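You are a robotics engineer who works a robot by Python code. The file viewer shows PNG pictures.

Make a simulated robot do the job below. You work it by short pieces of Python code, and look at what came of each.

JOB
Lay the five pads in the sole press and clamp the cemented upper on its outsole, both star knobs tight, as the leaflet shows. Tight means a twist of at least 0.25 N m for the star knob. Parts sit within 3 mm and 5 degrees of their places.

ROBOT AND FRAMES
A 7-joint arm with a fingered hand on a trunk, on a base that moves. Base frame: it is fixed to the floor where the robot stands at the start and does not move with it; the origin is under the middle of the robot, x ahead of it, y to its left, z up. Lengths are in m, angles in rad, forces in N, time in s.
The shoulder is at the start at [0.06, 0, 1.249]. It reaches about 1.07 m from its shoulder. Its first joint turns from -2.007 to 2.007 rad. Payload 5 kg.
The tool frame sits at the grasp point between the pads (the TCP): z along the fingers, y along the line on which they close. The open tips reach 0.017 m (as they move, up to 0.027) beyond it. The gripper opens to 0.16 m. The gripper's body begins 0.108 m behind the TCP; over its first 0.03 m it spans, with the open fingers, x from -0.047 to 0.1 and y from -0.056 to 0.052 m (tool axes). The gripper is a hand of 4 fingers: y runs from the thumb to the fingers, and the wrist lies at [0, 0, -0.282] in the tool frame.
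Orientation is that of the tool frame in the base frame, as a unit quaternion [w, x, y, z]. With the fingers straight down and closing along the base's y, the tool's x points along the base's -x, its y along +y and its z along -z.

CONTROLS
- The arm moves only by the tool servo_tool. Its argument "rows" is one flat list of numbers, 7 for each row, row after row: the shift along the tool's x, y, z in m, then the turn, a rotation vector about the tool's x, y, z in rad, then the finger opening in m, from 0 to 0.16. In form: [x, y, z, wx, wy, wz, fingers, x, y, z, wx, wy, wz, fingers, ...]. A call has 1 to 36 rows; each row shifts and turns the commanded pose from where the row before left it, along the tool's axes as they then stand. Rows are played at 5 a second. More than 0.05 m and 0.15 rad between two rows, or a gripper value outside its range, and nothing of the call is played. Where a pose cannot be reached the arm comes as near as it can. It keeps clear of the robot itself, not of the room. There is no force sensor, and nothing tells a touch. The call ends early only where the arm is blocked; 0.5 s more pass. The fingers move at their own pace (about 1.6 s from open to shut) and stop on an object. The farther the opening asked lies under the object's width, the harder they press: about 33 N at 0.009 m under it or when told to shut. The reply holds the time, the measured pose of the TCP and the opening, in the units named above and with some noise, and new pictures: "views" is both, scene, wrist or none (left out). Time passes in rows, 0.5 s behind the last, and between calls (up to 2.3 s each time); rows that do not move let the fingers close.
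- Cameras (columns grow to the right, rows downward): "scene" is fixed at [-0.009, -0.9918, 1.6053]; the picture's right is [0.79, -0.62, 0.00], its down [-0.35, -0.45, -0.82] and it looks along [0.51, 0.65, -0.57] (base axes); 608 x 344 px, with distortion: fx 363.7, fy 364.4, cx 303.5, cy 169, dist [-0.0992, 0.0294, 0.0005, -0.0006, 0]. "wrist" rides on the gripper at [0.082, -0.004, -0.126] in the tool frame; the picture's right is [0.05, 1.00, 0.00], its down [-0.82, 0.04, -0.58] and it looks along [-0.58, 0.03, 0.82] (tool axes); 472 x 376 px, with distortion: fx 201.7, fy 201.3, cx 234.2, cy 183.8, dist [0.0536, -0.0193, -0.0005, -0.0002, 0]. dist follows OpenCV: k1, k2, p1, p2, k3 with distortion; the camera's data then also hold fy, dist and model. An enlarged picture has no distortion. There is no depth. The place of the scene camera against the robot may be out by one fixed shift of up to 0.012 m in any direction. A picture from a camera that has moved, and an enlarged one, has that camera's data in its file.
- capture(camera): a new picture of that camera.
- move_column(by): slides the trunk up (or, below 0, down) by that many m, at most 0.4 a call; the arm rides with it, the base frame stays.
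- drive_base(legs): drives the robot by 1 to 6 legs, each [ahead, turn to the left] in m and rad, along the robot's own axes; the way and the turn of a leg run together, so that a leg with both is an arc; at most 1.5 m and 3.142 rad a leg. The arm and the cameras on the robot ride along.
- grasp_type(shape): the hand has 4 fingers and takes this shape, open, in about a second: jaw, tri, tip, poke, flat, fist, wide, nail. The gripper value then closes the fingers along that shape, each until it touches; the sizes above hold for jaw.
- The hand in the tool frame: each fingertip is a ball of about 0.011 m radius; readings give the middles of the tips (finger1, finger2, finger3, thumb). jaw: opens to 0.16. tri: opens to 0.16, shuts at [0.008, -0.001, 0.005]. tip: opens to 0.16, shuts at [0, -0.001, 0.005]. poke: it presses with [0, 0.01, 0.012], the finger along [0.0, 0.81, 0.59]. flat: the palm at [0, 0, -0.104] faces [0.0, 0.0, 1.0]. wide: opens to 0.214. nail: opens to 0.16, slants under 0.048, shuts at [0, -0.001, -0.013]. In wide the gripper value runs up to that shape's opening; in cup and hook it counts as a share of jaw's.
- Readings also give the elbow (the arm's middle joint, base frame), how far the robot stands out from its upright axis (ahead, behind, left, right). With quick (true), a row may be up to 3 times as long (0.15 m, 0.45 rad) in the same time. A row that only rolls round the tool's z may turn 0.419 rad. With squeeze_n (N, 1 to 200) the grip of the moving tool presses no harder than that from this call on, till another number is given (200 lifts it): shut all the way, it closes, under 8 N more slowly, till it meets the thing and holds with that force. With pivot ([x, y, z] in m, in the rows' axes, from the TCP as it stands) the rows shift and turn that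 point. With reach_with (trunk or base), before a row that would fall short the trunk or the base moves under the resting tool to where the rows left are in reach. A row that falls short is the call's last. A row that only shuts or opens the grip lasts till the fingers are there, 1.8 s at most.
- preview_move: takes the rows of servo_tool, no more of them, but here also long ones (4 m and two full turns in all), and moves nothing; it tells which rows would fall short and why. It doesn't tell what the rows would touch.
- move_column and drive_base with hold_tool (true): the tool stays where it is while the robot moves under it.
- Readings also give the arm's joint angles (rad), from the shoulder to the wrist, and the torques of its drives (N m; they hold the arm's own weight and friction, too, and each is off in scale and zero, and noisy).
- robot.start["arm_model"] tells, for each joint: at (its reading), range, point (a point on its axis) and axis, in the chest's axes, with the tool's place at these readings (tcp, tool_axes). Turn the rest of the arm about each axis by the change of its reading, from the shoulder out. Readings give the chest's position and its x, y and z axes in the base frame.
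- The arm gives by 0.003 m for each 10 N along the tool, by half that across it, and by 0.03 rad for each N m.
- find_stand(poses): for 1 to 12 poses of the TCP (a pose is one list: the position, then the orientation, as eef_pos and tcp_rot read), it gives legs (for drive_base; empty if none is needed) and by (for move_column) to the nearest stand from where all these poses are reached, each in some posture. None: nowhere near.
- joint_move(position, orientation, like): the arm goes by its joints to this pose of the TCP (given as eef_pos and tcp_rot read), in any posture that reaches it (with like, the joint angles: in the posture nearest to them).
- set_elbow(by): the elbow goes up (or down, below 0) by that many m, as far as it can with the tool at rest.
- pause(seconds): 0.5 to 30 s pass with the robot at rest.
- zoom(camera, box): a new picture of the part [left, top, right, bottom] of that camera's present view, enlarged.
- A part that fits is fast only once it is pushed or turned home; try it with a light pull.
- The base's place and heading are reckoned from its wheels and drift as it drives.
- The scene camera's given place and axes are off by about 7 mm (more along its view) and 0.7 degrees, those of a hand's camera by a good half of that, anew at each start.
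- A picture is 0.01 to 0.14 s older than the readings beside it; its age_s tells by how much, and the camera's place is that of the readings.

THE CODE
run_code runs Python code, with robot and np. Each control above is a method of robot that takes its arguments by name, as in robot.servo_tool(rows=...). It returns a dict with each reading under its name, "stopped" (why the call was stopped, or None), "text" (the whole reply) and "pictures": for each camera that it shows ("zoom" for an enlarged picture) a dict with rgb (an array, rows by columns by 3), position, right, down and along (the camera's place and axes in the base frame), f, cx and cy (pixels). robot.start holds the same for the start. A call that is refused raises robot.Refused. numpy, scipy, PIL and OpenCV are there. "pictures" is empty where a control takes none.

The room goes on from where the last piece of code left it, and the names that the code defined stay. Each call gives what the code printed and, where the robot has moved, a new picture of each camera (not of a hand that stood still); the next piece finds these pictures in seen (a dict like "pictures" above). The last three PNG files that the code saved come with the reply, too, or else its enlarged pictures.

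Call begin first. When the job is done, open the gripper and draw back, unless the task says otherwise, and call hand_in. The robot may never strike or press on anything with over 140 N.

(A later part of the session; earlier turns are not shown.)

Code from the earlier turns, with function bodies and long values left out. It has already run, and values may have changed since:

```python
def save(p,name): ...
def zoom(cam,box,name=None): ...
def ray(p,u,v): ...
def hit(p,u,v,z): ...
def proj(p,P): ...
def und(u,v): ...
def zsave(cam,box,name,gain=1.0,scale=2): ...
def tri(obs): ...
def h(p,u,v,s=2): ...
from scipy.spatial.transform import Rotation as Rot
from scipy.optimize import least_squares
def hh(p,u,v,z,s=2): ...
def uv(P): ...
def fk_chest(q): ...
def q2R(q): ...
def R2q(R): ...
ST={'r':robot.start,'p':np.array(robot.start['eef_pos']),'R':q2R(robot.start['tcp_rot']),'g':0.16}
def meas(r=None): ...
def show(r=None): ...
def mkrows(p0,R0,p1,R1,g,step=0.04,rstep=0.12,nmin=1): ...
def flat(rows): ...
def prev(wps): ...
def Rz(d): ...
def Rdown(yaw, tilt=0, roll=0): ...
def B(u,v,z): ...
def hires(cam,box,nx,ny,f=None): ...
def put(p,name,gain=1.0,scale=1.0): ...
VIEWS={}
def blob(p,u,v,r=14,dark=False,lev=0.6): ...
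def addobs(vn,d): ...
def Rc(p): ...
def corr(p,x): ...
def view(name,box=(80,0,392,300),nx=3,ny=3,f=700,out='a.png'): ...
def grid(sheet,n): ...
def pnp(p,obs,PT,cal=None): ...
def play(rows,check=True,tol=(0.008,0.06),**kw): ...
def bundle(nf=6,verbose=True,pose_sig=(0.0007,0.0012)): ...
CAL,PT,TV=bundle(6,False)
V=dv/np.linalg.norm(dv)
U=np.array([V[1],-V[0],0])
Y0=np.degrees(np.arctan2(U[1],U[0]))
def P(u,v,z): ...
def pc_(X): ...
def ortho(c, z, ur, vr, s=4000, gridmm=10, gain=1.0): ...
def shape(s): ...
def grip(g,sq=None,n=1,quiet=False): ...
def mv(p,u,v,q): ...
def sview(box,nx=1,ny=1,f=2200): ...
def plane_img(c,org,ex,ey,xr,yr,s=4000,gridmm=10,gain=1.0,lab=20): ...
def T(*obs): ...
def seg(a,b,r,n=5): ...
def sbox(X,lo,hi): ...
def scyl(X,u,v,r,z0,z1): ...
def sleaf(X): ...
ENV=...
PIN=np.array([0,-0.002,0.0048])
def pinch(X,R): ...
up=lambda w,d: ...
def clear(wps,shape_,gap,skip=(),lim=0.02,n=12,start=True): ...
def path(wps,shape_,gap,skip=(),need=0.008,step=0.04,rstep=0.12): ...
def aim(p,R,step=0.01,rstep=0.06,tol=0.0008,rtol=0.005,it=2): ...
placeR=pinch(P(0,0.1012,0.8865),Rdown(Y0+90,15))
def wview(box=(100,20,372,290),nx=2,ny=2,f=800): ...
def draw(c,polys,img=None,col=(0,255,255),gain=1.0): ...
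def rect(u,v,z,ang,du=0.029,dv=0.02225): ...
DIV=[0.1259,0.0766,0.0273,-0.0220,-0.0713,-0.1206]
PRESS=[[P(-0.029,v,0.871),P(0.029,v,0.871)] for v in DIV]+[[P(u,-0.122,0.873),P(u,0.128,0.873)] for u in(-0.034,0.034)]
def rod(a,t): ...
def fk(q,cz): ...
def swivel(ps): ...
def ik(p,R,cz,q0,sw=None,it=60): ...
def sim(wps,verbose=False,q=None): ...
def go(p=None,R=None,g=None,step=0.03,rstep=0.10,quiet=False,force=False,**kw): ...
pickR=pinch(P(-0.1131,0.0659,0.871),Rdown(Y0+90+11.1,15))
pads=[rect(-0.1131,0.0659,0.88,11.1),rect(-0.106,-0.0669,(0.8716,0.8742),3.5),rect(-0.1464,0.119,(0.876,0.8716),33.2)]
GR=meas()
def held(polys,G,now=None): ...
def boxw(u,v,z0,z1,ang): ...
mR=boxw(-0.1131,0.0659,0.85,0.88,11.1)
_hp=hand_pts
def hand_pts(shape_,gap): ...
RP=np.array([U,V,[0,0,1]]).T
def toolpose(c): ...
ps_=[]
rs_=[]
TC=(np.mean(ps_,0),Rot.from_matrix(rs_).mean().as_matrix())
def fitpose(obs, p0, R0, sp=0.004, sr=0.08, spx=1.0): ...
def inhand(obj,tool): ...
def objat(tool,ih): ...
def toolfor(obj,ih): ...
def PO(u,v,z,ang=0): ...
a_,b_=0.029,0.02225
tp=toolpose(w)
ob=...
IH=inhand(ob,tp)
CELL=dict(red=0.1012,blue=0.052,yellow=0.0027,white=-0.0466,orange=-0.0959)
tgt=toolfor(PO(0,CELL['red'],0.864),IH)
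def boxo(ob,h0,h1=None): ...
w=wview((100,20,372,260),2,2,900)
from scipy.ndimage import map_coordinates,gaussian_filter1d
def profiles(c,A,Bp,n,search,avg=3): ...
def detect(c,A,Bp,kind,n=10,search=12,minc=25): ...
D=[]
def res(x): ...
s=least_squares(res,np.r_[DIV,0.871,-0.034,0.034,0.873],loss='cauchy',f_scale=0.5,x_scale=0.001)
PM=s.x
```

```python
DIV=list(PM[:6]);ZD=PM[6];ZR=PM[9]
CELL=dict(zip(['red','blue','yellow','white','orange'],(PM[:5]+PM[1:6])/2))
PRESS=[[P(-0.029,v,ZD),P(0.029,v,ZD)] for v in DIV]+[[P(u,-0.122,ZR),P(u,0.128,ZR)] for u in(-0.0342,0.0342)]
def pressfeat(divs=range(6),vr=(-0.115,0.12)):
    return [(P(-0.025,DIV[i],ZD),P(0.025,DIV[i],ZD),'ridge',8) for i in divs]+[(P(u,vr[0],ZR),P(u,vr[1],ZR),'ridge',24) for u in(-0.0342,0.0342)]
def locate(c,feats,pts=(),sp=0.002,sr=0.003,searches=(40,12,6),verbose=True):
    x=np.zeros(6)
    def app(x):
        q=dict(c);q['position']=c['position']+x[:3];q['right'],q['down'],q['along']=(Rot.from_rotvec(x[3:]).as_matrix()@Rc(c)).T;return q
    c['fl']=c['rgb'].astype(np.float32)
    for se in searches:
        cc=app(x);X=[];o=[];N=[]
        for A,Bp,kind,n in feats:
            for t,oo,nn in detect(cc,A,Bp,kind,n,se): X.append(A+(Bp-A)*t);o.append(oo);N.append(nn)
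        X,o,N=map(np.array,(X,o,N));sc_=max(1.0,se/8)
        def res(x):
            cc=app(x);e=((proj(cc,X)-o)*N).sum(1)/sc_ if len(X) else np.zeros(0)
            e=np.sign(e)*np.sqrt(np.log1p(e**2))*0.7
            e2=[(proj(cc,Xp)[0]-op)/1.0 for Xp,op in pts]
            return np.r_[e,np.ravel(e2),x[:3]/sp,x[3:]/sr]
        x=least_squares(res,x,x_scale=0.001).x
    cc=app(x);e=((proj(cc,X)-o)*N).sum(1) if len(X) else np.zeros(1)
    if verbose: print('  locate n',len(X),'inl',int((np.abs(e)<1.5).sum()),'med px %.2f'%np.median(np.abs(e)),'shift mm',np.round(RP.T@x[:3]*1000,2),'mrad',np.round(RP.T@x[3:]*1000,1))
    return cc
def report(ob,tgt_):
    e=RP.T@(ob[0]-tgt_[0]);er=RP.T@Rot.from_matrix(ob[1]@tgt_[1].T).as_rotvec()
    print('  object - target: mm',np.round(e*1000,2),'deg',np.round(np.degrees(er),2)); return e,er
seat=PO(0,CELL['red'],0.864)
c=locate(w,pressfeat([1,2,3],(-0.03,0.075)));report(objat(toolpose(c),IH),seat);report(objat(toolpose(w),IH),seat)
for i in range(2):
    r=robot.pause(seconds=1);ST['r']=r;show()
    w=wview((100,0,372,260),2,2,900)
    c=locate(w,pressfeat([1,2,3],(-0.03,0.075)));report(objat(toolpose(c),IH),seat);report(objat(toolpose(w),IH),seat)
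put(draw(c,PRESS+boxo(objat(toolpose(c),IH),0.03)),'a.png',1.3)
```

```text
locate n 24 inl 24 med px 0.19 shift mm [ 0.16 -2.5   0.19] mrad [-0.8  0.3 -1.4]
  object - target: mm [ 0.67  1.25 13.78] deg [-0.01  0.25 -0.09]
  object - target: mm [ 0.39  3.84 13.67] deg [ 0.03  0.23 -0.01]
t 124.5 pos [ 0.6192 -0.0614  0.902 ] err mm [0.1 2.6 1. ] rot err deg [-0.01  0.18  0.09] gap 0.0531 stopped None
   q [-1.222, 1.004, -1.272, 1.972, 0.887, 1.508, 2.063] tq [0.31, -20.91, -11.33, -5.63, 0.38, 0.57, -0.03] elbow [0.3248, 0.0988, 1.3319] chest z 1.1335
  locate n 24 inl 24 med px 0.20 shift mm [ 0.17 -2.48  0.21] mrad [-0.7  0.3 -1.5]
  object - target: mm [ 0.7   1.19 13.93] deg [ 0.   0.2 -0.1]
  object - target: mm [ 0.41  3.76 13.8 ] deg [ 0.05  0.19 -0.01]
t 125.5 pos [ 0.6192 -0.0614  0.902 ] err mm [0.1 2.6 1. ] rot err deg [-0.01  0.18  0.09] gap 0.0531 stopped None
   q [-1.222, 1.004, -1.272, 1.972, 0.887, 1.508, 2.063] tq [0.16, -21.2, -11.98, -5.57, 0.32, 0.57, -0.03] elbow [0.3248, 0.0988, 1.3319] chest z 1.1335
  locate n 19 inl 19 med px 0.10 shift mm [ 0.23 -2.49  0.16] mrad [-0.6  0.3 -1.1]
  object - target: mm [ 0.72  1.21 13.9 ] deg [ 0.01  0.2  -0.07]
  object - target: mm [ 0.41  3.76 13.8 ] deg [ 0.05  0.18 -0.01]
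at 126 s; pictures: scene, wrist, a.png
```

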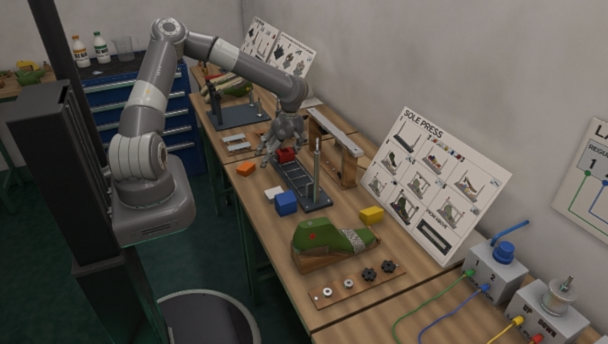

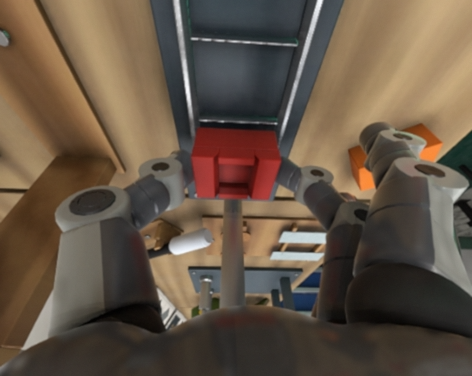

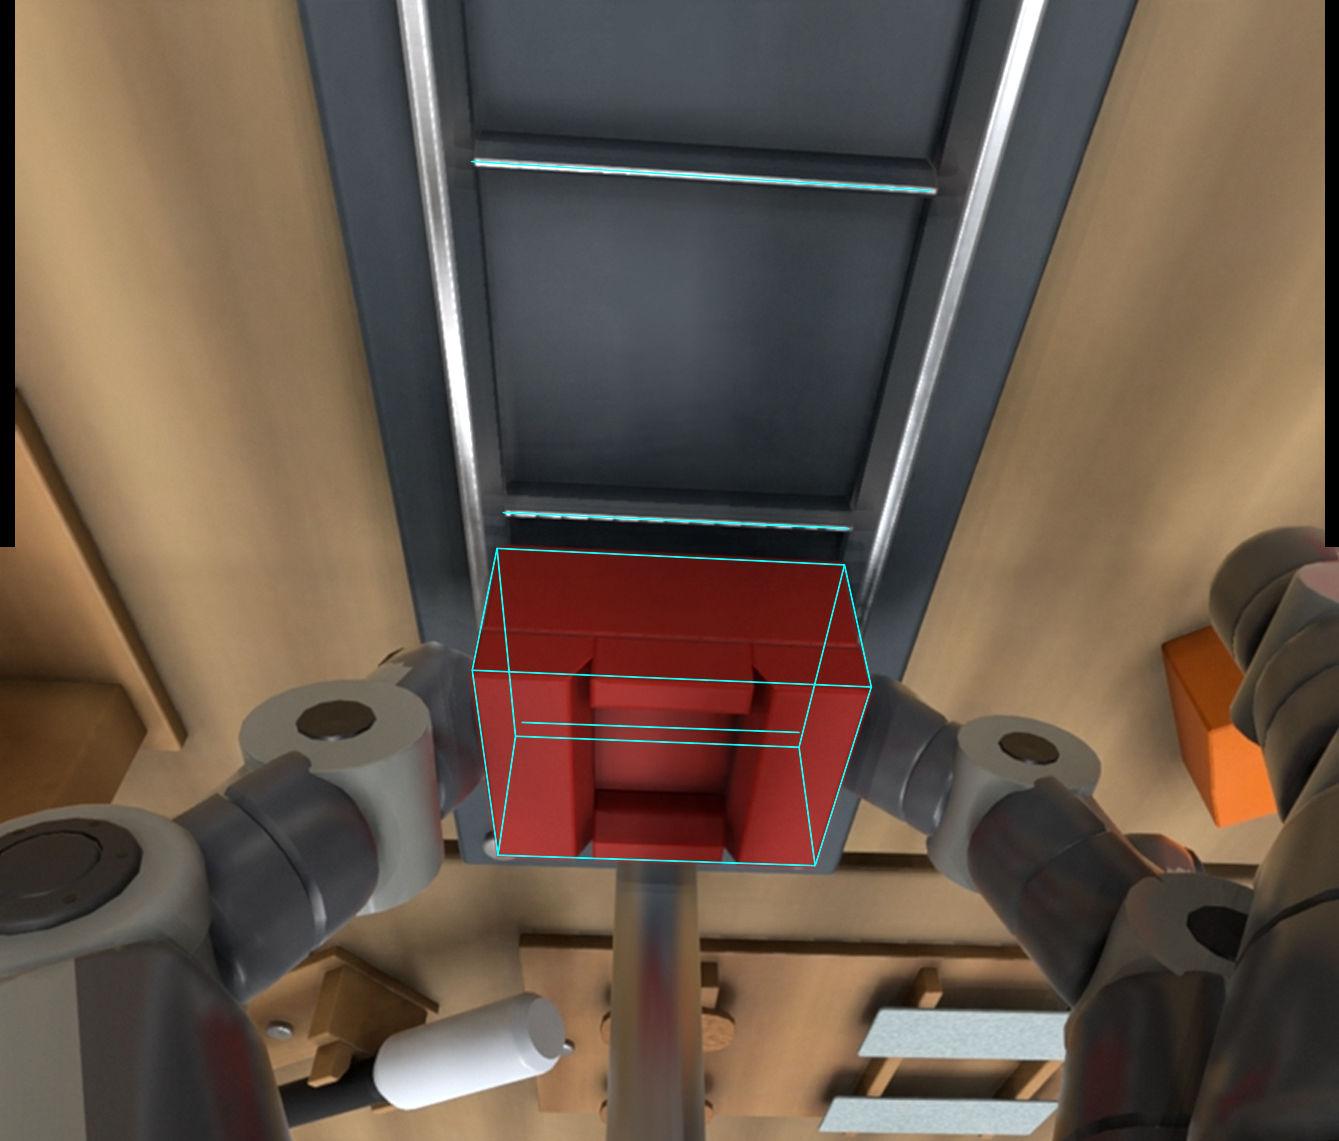

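```python
def nudge(d,rot=None,about=None,step=0.003):
    # shift in press axes (mm), turn in press axes (deg) about a base point
    p=ST['p']+RP@np.array(d,float)/1000;R=ST['R']
    if rot is not None:
        Q=Rot.from_rotvec(RP@np.radians(rot)).as_matrix();ab=ST['p'] if about is None else about
        p=p+(Q-np.eye(3))@(ST['p']-ab);R=Q@R
    go(p,R,step=step,rstep=0.02,quiet=True)
def check(feats,seat,box=(100,0,372,260),f=900):
    w=wview(box,2,2,f);c=locate(w,feats);ob=objat(toolpose(c),IH);e,er=report(ob,seat);return c,ob,e,er
ft=pressfeat([1,2,3],(-0.03,0.075))
nudge((-0.7,-1.2,-5));c,ob,e,er=check(ft,seat);show()
nudge((-e[0]*700,-e[1]*700,-(e[2]*1000-3)));c,ob,e,er=check(ft,seat);show()
put(draw(c,PRESS+boxo(ob,0.03)),'a.png',1.3)
```

```text
locate n 24 inl 24 med px 0.22 shift mm [-0.21 -0.71  0.78] mrad [-0.2  0.2 -0.9]
  object - target: mm [ 0.15 -0.03  9.27] deg [ 0.04  0.31 -0.08]
t 126.4 pos [ 0.6195 -0.0646  0.897 ] err mm [1.4 0.4 1. ] rot err deg [-0.01  0.18  0.09] gap 0.0531 stopped None
   q [-1.218, 1.011, -1.265, 1.976, 0.897, 1.503, 2.056] tq [-0.4, -20.12, -12.15, -5.72, 0.41, 0.45, -0.01] elbow [0.3279, 0.1, 1.3284] chest z 1.1335
  locate n 24 inl 24 med px 0.33 shift mm [-0.03 -0.99  0.12] mrad [-0.5  0.4 -1.7]
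  object - target: mm [-0.36 -0.36  3.04] deg [ 0.05  0.22 -0.09]
t 127.3 pos [ 0.6184 -0.0647  0.8899] err mm [0.4 0.3 0.1] rot err deg [0.15 0.16 0.09] gap 0.053 stopped None
   q [-1.213, 1.018, -1.255, 1.979, 0.911, 1.496, 2.051] tq [0.81, -20.42, -11.07, -5.3, -0.01, 0.45, -0.03] elbow [0.3359, 0.1005, 1.3263] chest z 1.1336
at 127 s; pictures: scene, wrist, a.png
```

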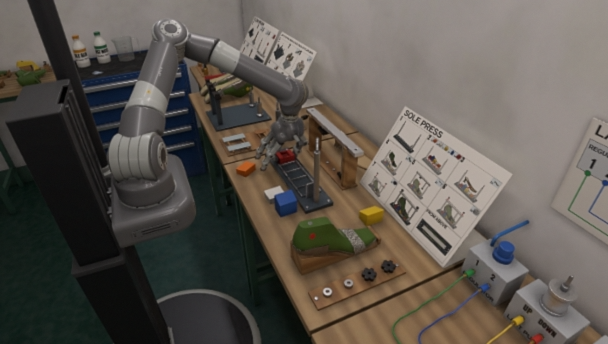

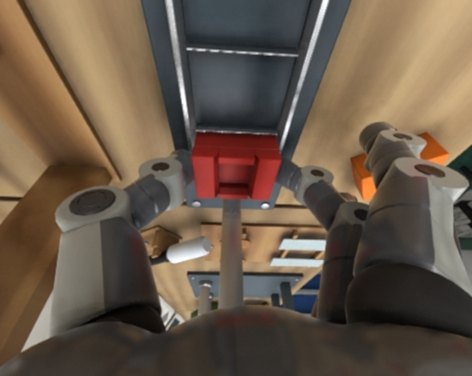

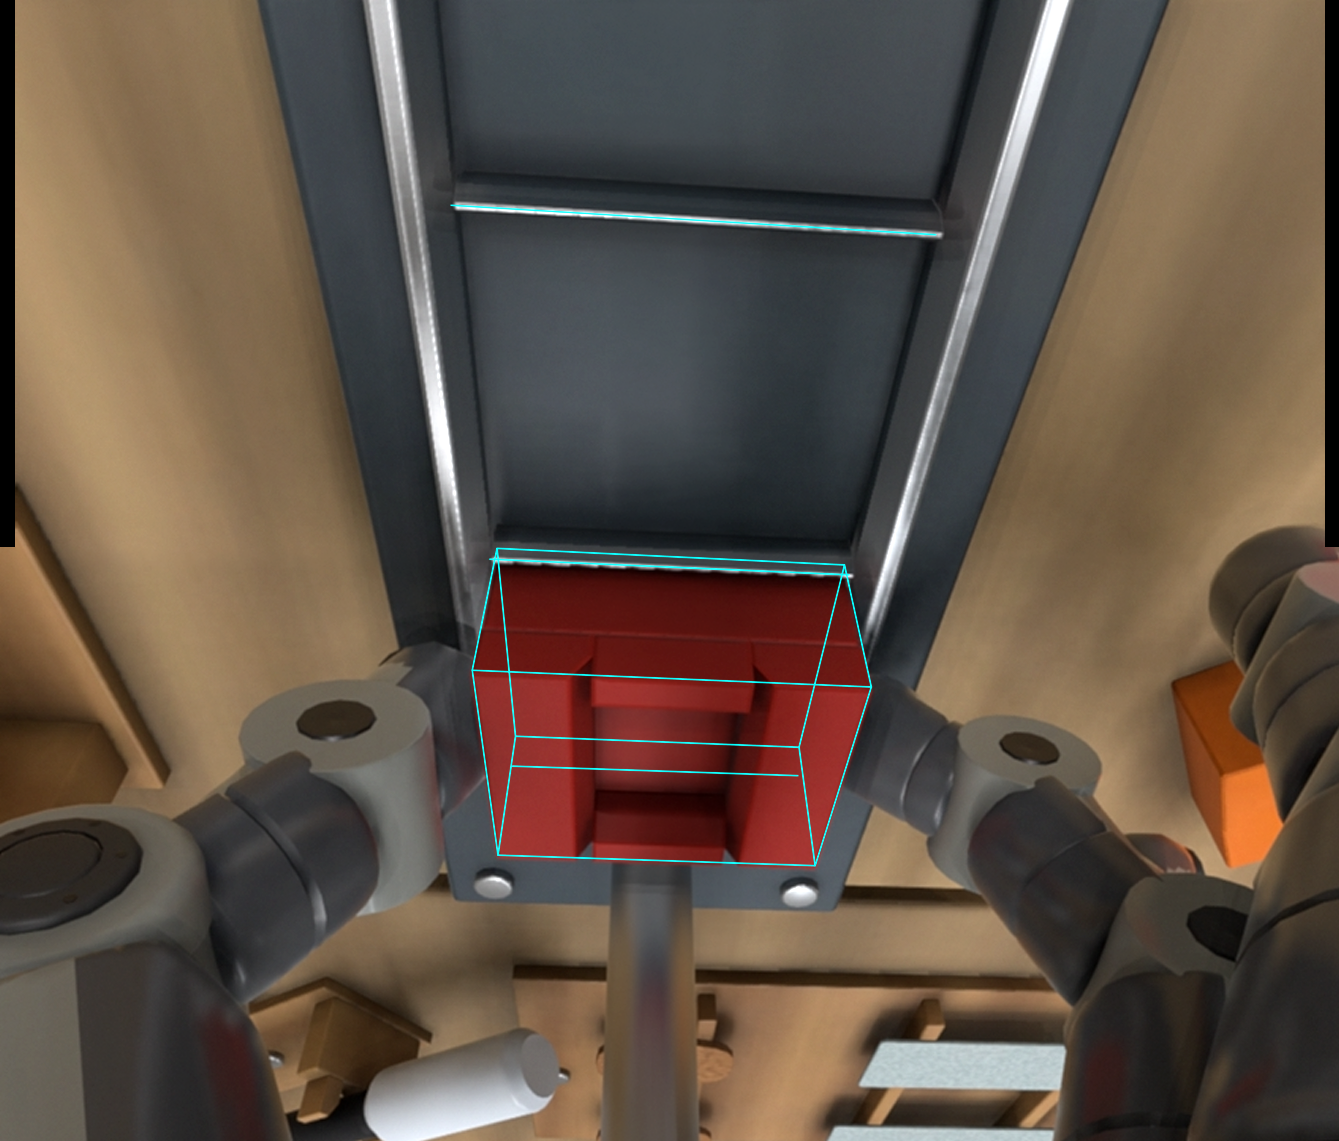

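```python
nudge((0.2,0.2,-1.2))
grip(0.062,n=2);grip(0.072)
nudge((0,0,40),step=0.008)
go(P(-0.03,0.03,1.0),Rdown(Y0+90,-10),step=0.015,rstep=0.05)
w=wview((60,0,412,290),3,2,800);c=locate(w,pressfeat([1,2,3,4],(-0.09,0.075)))
put(draw(c,PRESS+boxo(seat,0.03)[1:2]+pads[1:]),'a.png',1.2)
```

```text
gap 0.0619 tips [[0.0301, 0.0952, 0.0047], [0.0007, 0.0413, 0.006], [-0.0293, 0.0939, 0.0054], [-0.0001, -0.0434, 0.0041]]
gap 0.0716 tips [[0.0298, 0.1228, -0.0134], [0.0, 0.0455, 0.0063], [-0.0302, 0.1235, -0.0141], [-0.0004, -0.0482, 0.0038]]
t 133.5 pos [ 0.5745 -0.1248  1.0011] err mm [0.2 0.9 1.1] rot err deg [ 0.11 -0.08 -0.04] gap 0.0716 stopped None
   q [-1.464, 1.014, -1.574, 1.96, 0.433, 1.548, 2.274] tq [0.07, -17.62, -12.4, -6.14, -0.41, -0.16, -0.04] elbow [0.2602, 0.1387, 1.3397] chest z 1.1335
   predicted [-1.46  1.01 -1.57  1.96  0.44  1.54  2.28]
  locate n 79 inl 74 med px 0.21 shift mm [ 0.48  0.77 -1.66] mrad [-0.1 -0.   0.4]
at 134 s; pictures: scene, wrist, a.png
```

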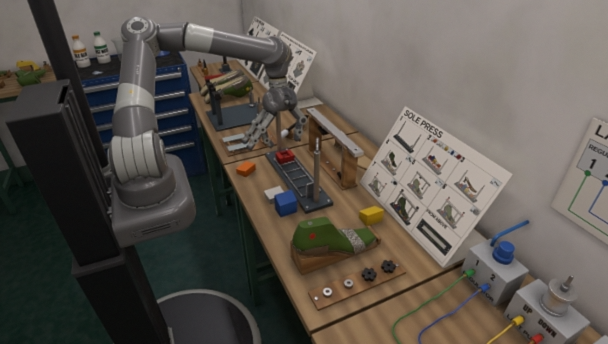

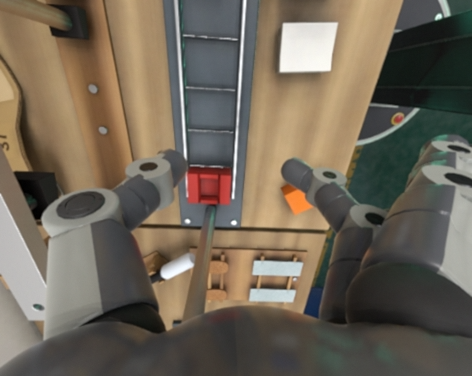

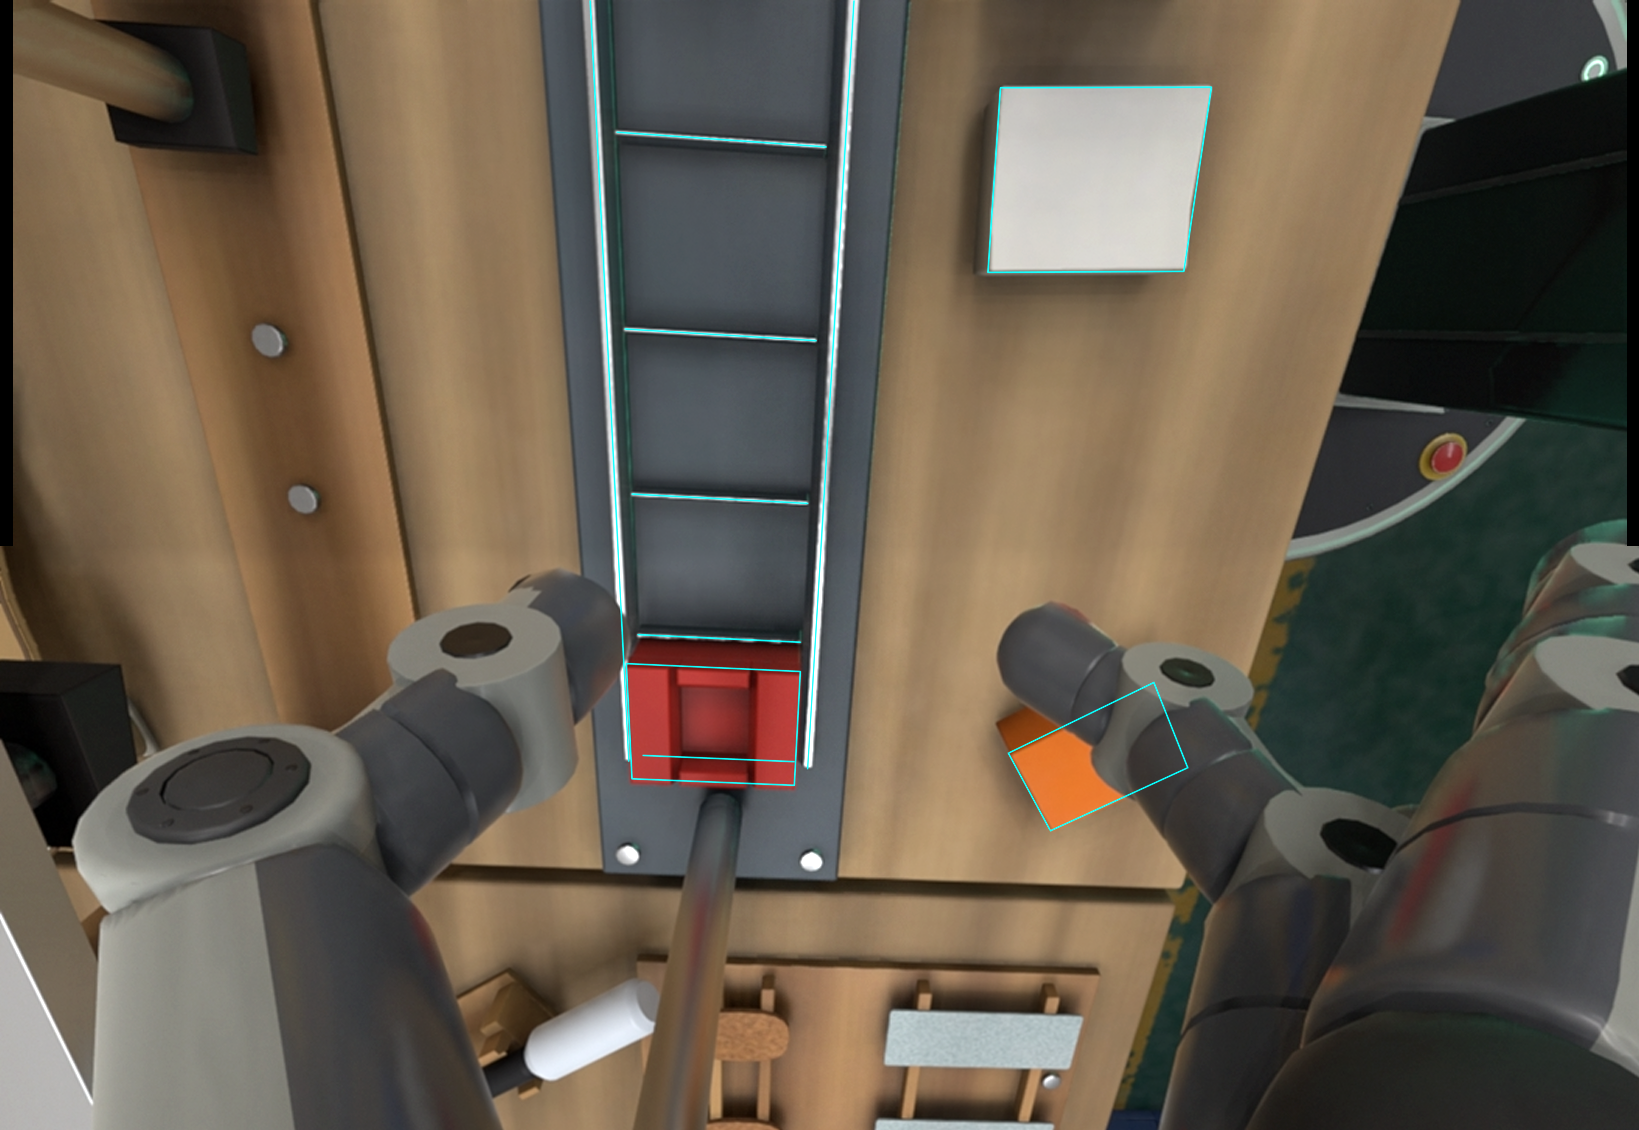

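```python
ENV['red']=lambda X:sbox(X,(-0.029,0.078,0.85),(0.029,0.124,0.895))
padW=PO(-0.106,-0.0669,0.85,3.5)
pickW=pinch(P(-0.106,-0.0669,0.8665),Rdown(Y0+90+3.5,-12)); placeW=pinch(P(0,CELL['white'],0.8845),Rdown(Y0+90,-12))
wp=[up(pickW,0.1),pickW,up(pickW,0.045),up(placeW,0.03),placeW]
print(sim(wp,True));clear(wp,'tip',0.066)
go(*up(pickW,0.1),g=0.066,step=0.02)
go(*up(pickW,0.025),step=0.008)
w=wview((60,20,372,260),2,2,700);c=locate(w,pressfeat([2,3,4,5],(-0.115,0.06)))
put(draw(c,PRESS+boxo(padW,0.0216,0.0242)),'a.png')
tp=toolpose(c);print('pinch true',pc_(tp[0]+tp[1]@PIN))
```

```text
sim [-1.55  0.97 -1.66  2.3   0.52  1.3   2.08] sw 59
   sim [-1.43  1.08 -1.4   2.35  0.85  1.12  2.03] sw 60
   sim [-1.48  1.02 -1.52  2.34  0.69  1.19  2.06] sw 59
   sim [-1.26  1.1  -1.42  2.    0.63  1.33  2.18] sw 62
   sim [-1.24  1.14 -1.37  2.01  0.7   1.29  2.18] sw 63
((0.2128978299487403, 4), np.float64(1.1196034262124557), array([-1.239 ,  1.1386, -1.3672,  2.0101,  0.7016,  1.2886,  2.1803]))
clear: {'table': (-0.4, 'f3', 1, 1.0), 'plate': (2.0, 'thumb', 1, 1.0), 'rails': (2.4, 'thumb', 4, 1.0)}
t 135.4 pos [ 0.4779 -0.2001  0.9732] err mm [1.1 1.9 2. ] rot err deg [ 0.02 -0.1  -0.11] gap 0.0658 stopped None
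   q [-1.55, 0.977, -1.669, 2.3, 0.52, 1.311, 2.073] tq [0.64, -13.25, -10.27, -5.85, -0.42, -0.11, -0.03] elbow [0.2338, 0.14, 1.3544] chest z 1.1335
   predicted [-1.55  0.97 -1.66  2.3   0.52  1.3   2.08]
t 137.8 pos [ 0.4781 -0.2001  0.8972] err mm [1.3 1.9 1. ] rot err deg [-0.22 -0.01 -0.21] gap 0.0658 stopped None
   q [-1.463, 1.066, -1.477, 2.342, 0.763, 1.185, 2.039] tq [0.37, -15.42, -10.81, -4.31, -0.25, -0.34, -0.04] elbow [0.2613, 0.1472, 1.3196] chest z 1.1335
   predicted [-1.46  1.05 -1.47  2.35  0.77  1.17  2.04]
  locate n 23 inl 20 med px 0.20 shift mm [ 0.12  0.57 -0.99] mrad [ 0.1 -0.3  0.5]
pinch true [-0.1051 -0.0653  0.8915]
at 138 s; pictures: scene, wrist, a.png
```

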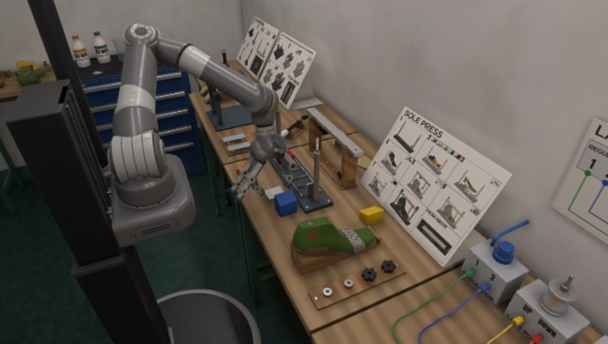

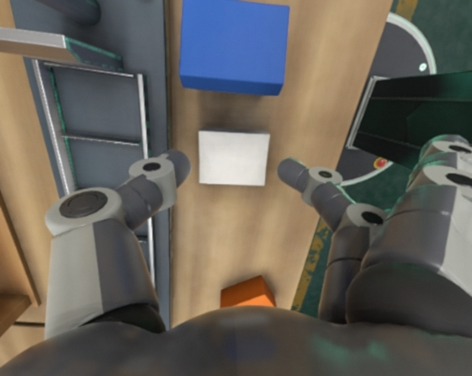

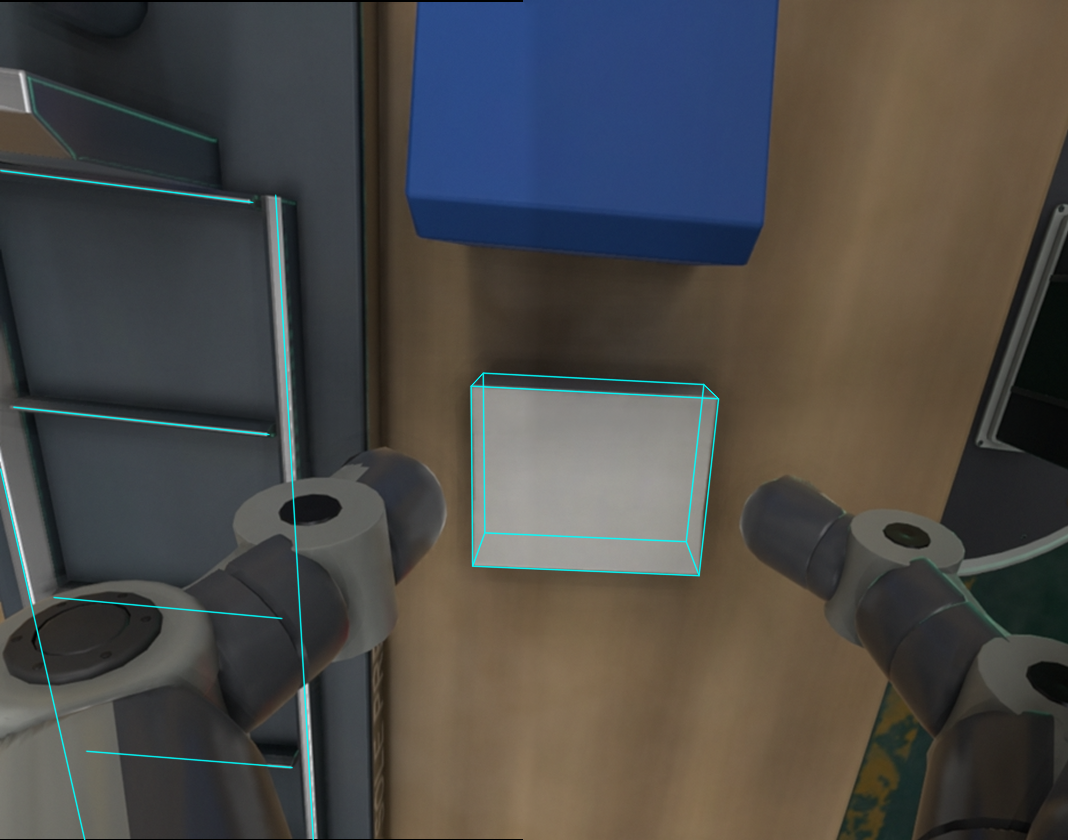

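```python
def sync(c,rot=True):
    tp=toolpose(c);print('  sync mm',np.round(RP.T@(tp[0]-ST['p'])*1000,1),'deg',np.round(np.degrees(RP.T@Rot.from_matrix(tp[1]@ST['R'].T).as_rotvec()),2))
    ST['p']=tp[0]
    if rot: ST['R']=tp[1]
sync(c)
go(*pickW,step=0.005)
grip(0.060); grip(0.045,sq=10,n=2)
IH=inhand(padW,(ST['p'],ST['R']))
go(*up(pickW,0.04),step=0.008)
w=wview((120,60,352,260),2,2,1000);put(draw(w,boxo(objat(toolpose(w),IH),0.0216,0.0242)),'a.png')
print(ST['r']['fingertips'])
```

```text
sync mm [0.9 1.6 0. ] deg [-0.09 -0.01 -0.12]
t 139.2 pos [ 0.4766 -0.2018  0.8711] err mm [-0.2  0.2 -0.1] rot err deg [-0.14  0.07 -0.21] gap 0.0658 stopped None
   q [-1.435, 1.098, -1.41, 2.353, 0.85, 1.145, 2.018] tq [-0.82, -16.29, -11.37, -3.21, -0.34, -0.33, -0.06] elbow [0.2738, 0.1508, 1.3023] chest z 1.1335
   predicted [-1.43  1.09 -1.41  2.35  0.85  1.14  2.01]
gap 0.0594 tips [[0.0298, 0.1233, -0.0128], [0.0005, 0.0401, 0.0059], [-0.0307, 0.1192, -0.0095], [0.0001, -0.0423, 0.0035]]
gap 0.0531 tips [[0.03, 0.1077, -0.0015], [0.0, 0.0357, 0.0065], [-0.0299, 0.1087, -0.0016], [-0.0002, -0.0411, 0.0041]]
t 142.9 pos [ 0.4749 -0.2023  0.9119] err mm [-1.9 -0.3  0.7] rot err deg [-0.14  0.07 -0.21] gap 0.0531 stopped None
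   q [-1.482, 1.047, -1.518, 2.344, 0.716, 1.208, 2.039] tq [-0.13, -15.43, -11.13, -4.54, -0.36, -0.23, 0.02] elbow [0.2583, 0.1481, 1.3242] chest z 1.1335
   predicted [-1.48  1.04 -1.51  2.34  0.72  1.2   2.04]
[[0.0302, 0.0952, 0.0042], [-0.0001, 0.0363, 0.0063], [-0.0304, 0.095, 0.0038], [-0.0002, -0.0411, 0.0041]]
at 143 s; pictures: scene, wrist, a.png
```

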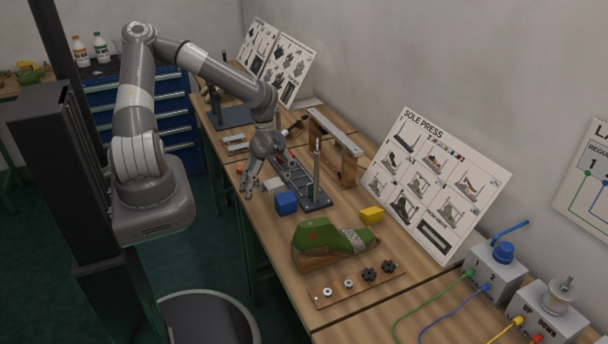

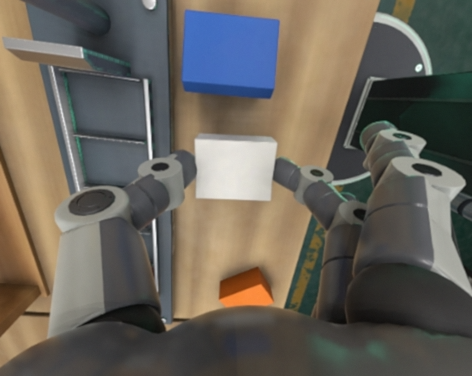

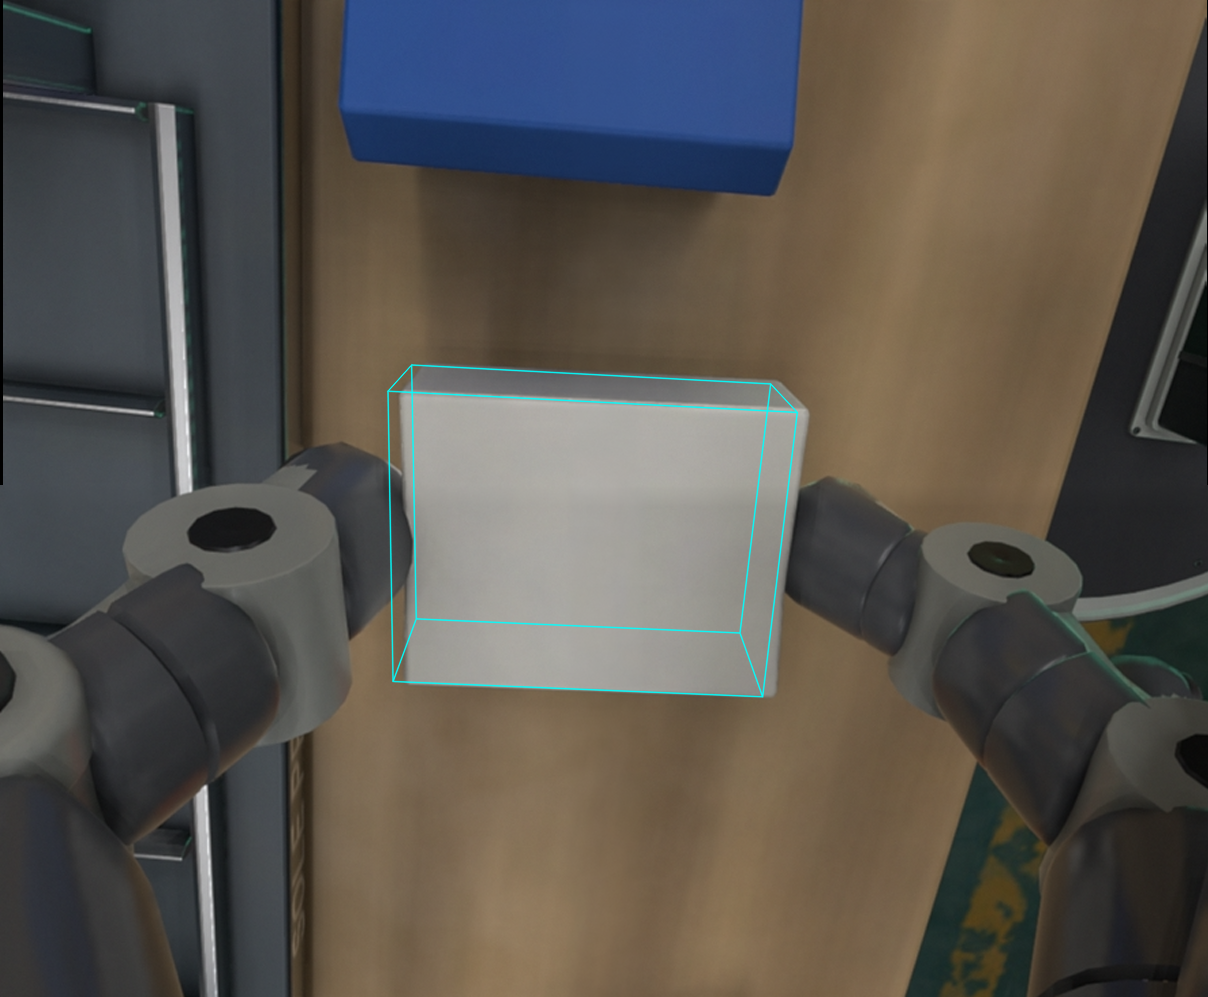

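```python
PIN=np.array([0,-0.0005,0.0048])
hw=(0.0216,0.0242);tp=toolpose(w)
ob=fitpose([(w,(a_,-b_,0),(421,365)),(w,(-a_,-b_,0),(780,381)),(w,(a_,-b_,hw[0]),(401,393)),(w,(-a_,-b_,hw[0]),(809,411)),(w,(a_,b_,hw[1]),(406,683)),(w,(-a_,b_,hw[1]),(775,697))],*objat(tp,IH),sp=0.002,spx=2)
IH=inhand(ob,tp)
seat=PO(0,CELL['white'],0.864);tgt=toolfor(seat,IH)
clear([up(tgt,0.035),up(tgt,0.005)],'tip',0.055)
go(*up(tgt,0.035),step=0.012,rstep=0.05)
go(*up(tgt,0.016),step=0.006)
ft=pressfeat([2,5,1],(-0.115,0.07))+[(P(-0.025,DIV[4],ZD),P(0.025,DIV[4],ZD),'ridge',8)]
ft=pressfeat([5,2,1],(-0.12,-0.07))+pressfeat([],(-0.0,0.07))
c,ob,e,er=check(ft,seat,box=(100,0,372,300));put(draw(c,PRESS+boxo(ob,*hw)),'a.png',1.1)
```

```text
fit shift(press) mm [-1.7 -0.3  0.1] rot deg [-0.3  -0.51  0.27] res px [-0.   0.5  0.5  1.1 -1.  -0.2  0.7  0.4 -0.4  0.  -0.  -1.8]
clear: {'table': (16.9, 'f3', 1, 1.0), 'plate': (9.5, 'f2', 1, 1.0), 'rails': (0.7, 'f2', 1, 1.0), 'blue': (19.4, 'f1', 0, 0.55)}
t 145.4 pos [ 0.5858 -0.2056  0.9199] err mm [-0.9  0.3 -0.2] rot err deg [-0.   -0.17  0.34] gap 0.0531 stopped None
   q [-1.251, 1.114, -1.429, 1.991, 0.63, 1.365, 2.159] tq [0.64, -19.91, -13.53, -5.58, -0.38, -0.33, -0.08] elbow [0.331, 0.1188, 1.2998] chest z 1.1335
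   predicted [-1.25  1.11 -1.43  1.99  0.63  1.37  2.17]
t 146.6 pos [ 0.5867 -0.2049  0.9007] err mm [-0.   1.  -0.4] rot err deg [ 0.16 -0.06 -0.09] gap 0.0531 stopped None
   q [-1.241, 1.141, -1.4, 1.995, 0.675, 1.342, 2.164] tq [-0.45, -20.59, -13.58, -4.27, -0.46, -0.24, -0.12] elbow [0.3367, 0.1174, 1.2878] chest z 1.1335
   predicted [-1.24  1.14 -1.4   1.99  0.67  1.34  2.16]
  locate n 50 inl 49 med px 0.16 shift mm [-0.71 -1.65 -0.95] mrad [ 0.7  0.2 -0. ]
  object - target: mm [ 0.06  0.4  15.4 ] deg [ 0.09 -0.09 -0.16]
at 147 s; pictures: scene, wrist, a.png
```

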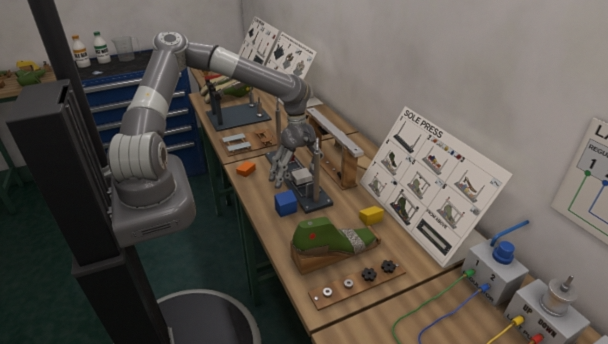

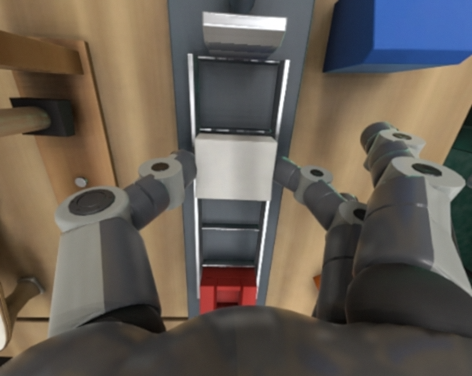

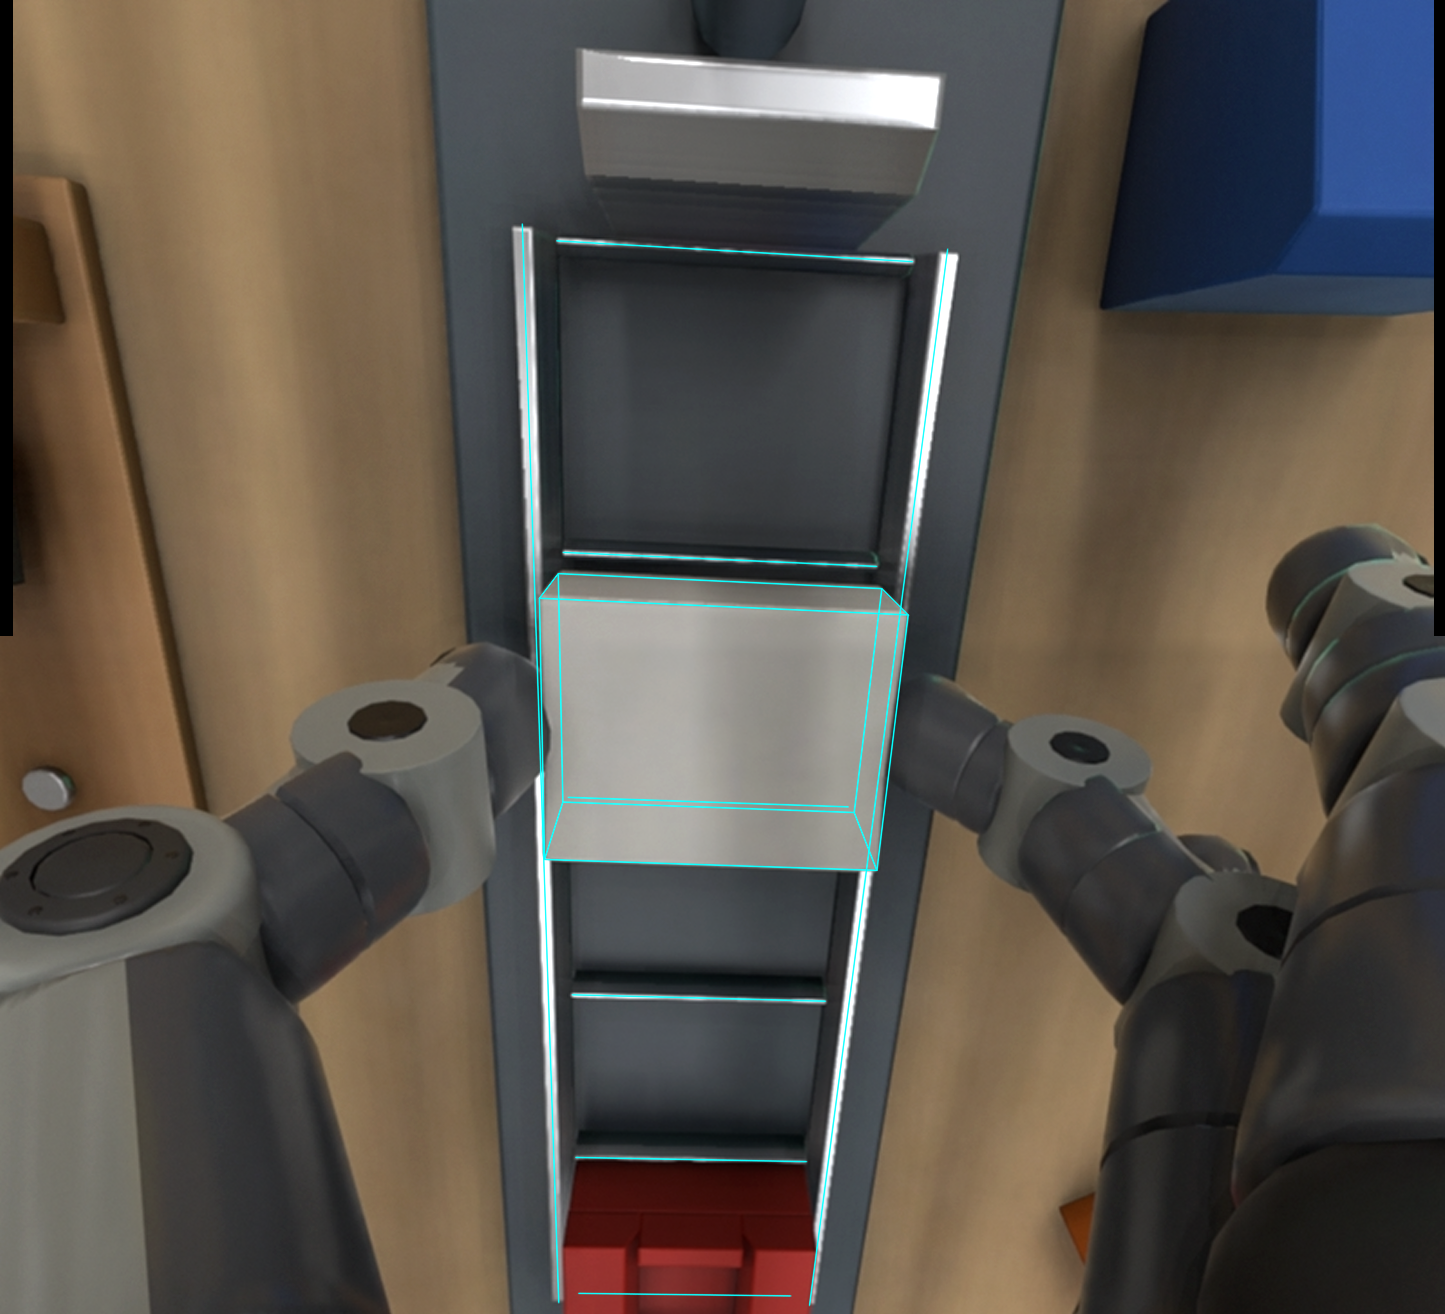

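```python
nudge((0,-0.3,-10.4));c,ob,e,er=check(ft,seat,box=(100,0,372,300));show()
assert abs(e[0])<0.0012 and abs(e[1])<0.0012
nudge((0,0,-1.0))
grip(0.060,n=2);grip(0.070)
nudge((0,0,30),step=0.008)
ENV['white']=lambda X:sbox(X,(-0.029,-0.069,0.85),(0.029,-0.024,0.889))
w=wview((60,0,412,290),3,2,800);c=locate(w,ft);sync(c)
put(draw(c,PRESS+boxo(seat,*hw)[1:2]),'a.png',1.1)
padB=PO(-0.0979,-0.1402,0.85,1.6)
pickB=pinch(P(-0.098,-0.136,0.884),Rdown(Y0+90+1.6,-8));placeB=pinch(P(0,CELL['blue']+0.004,0.898),Rdown(Y0+90,-8))
wp=[(P(-0.10,-0.07,0.99),pickB[1]),up(pickB,0.07),pickB,up(pickB,0.05),(P(-0.09,-0.04,0.94),placeB[1]),up(placeB,0.04),placeB]
print(sim(wp,True));clear(wp,'tip',0.070,skip=['blue'])
```

```text
locate n 34 inl 34 med px 0.24 shift mm [ 0.05 -0.67 -0.65] mrad [ 1.2  0.2 -1.5]
  object - target: mm [-0.28  0.41  5.37] deg [ 0.06 -0.14 -0.05]
t 147.6 pos [ 0.5864 -0.2059  0.8903] err mm [-0.2  0.2 -0.4] rot err deg [ 0.16 -0.06 -0.09] gap 0.0531 stopped None
   q [-1.236, 1.155, -1.384, 1.998, 0.7, 1.328, 2.162] tq [0.02, -20.05, -13.91, -4.09, -0.38, -0.3, -0.03] elbow [0.3361, 0.1213, 1.2826] chest z 1.1335
gap 0.0583 tips [[0.0302, 0.0952, 0.0042], [-0.0002, 0.0392, 0.0055], [-0.0304, 0.095, 0.0038], [0.0, -0.0427, 0.0043]]
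gap 0.0691 tips [[0.0296, 0.1235, -0.0133], [0.0006, 0.0443, 0.0064], [-0.0301, 0.1242, -0.0129], [0.0008, -0.0466, 0.0041]]
  locate n 81 inl 81 med px 0.20 shift mm [ 0.81 -1.2  -0.4 ] mrad [ 0.6 -0.5 -1.6]
  sync mm [-0.7 -0.3 -1. ] deg [ 0.16 -0.15  0.01]
   sim [-1.5   0.92 -1.69  2.27  0.48  1.36  2.05] sw 57
   sim [-1.3   0.88 -1.6   2.31  0.58  1.22  1.91] sw 53
   sim [-1.2   0.95 -1.41  2.35  0.81  1.08  1.87] sw 54
   sim [-1.27  0.89 -1.55  2.33  0.64  1.17  1.91] sw 53
   sim [-1.47  0.98 -1.55  2.26  0.62  1.3   2.13] sw 58
   sim [-1.37  1.08 -1.43  1.9   0.57  1.48  2.32] sw 62
   sim [-1.36  1.14 -1.38  1.91  0.67  1.42  2.31] sw 63
((0.21516358530911806, 4), np.float64(1.0830714271538138), array([-1.3553,  1.1368, -1.3758,  1.9143,  0.6699,  1.4188,  2.3145]))
clear: {'table': (16.6, 'f3', 2, 1.0), 'plate': (8.9, 'thumb', 2, 1.0), 'rails': (10.3, 'thumb', 2, 1.0), 'stop': (3.4, 'thumb', 2, 1.0), 'postN': (15.6, 'thumb', 1, 1.0), 'postF': (7.4, 'palm', 6, 0.64), 'red': (16.6, 'thumb', 6, 1.0), 'orange': (6.1, 'f3', 6, 1.0), 'white': (18.6, 'f2', 0, 0.0)}
at 151 s; pictures: scene, wrist, a.png
```

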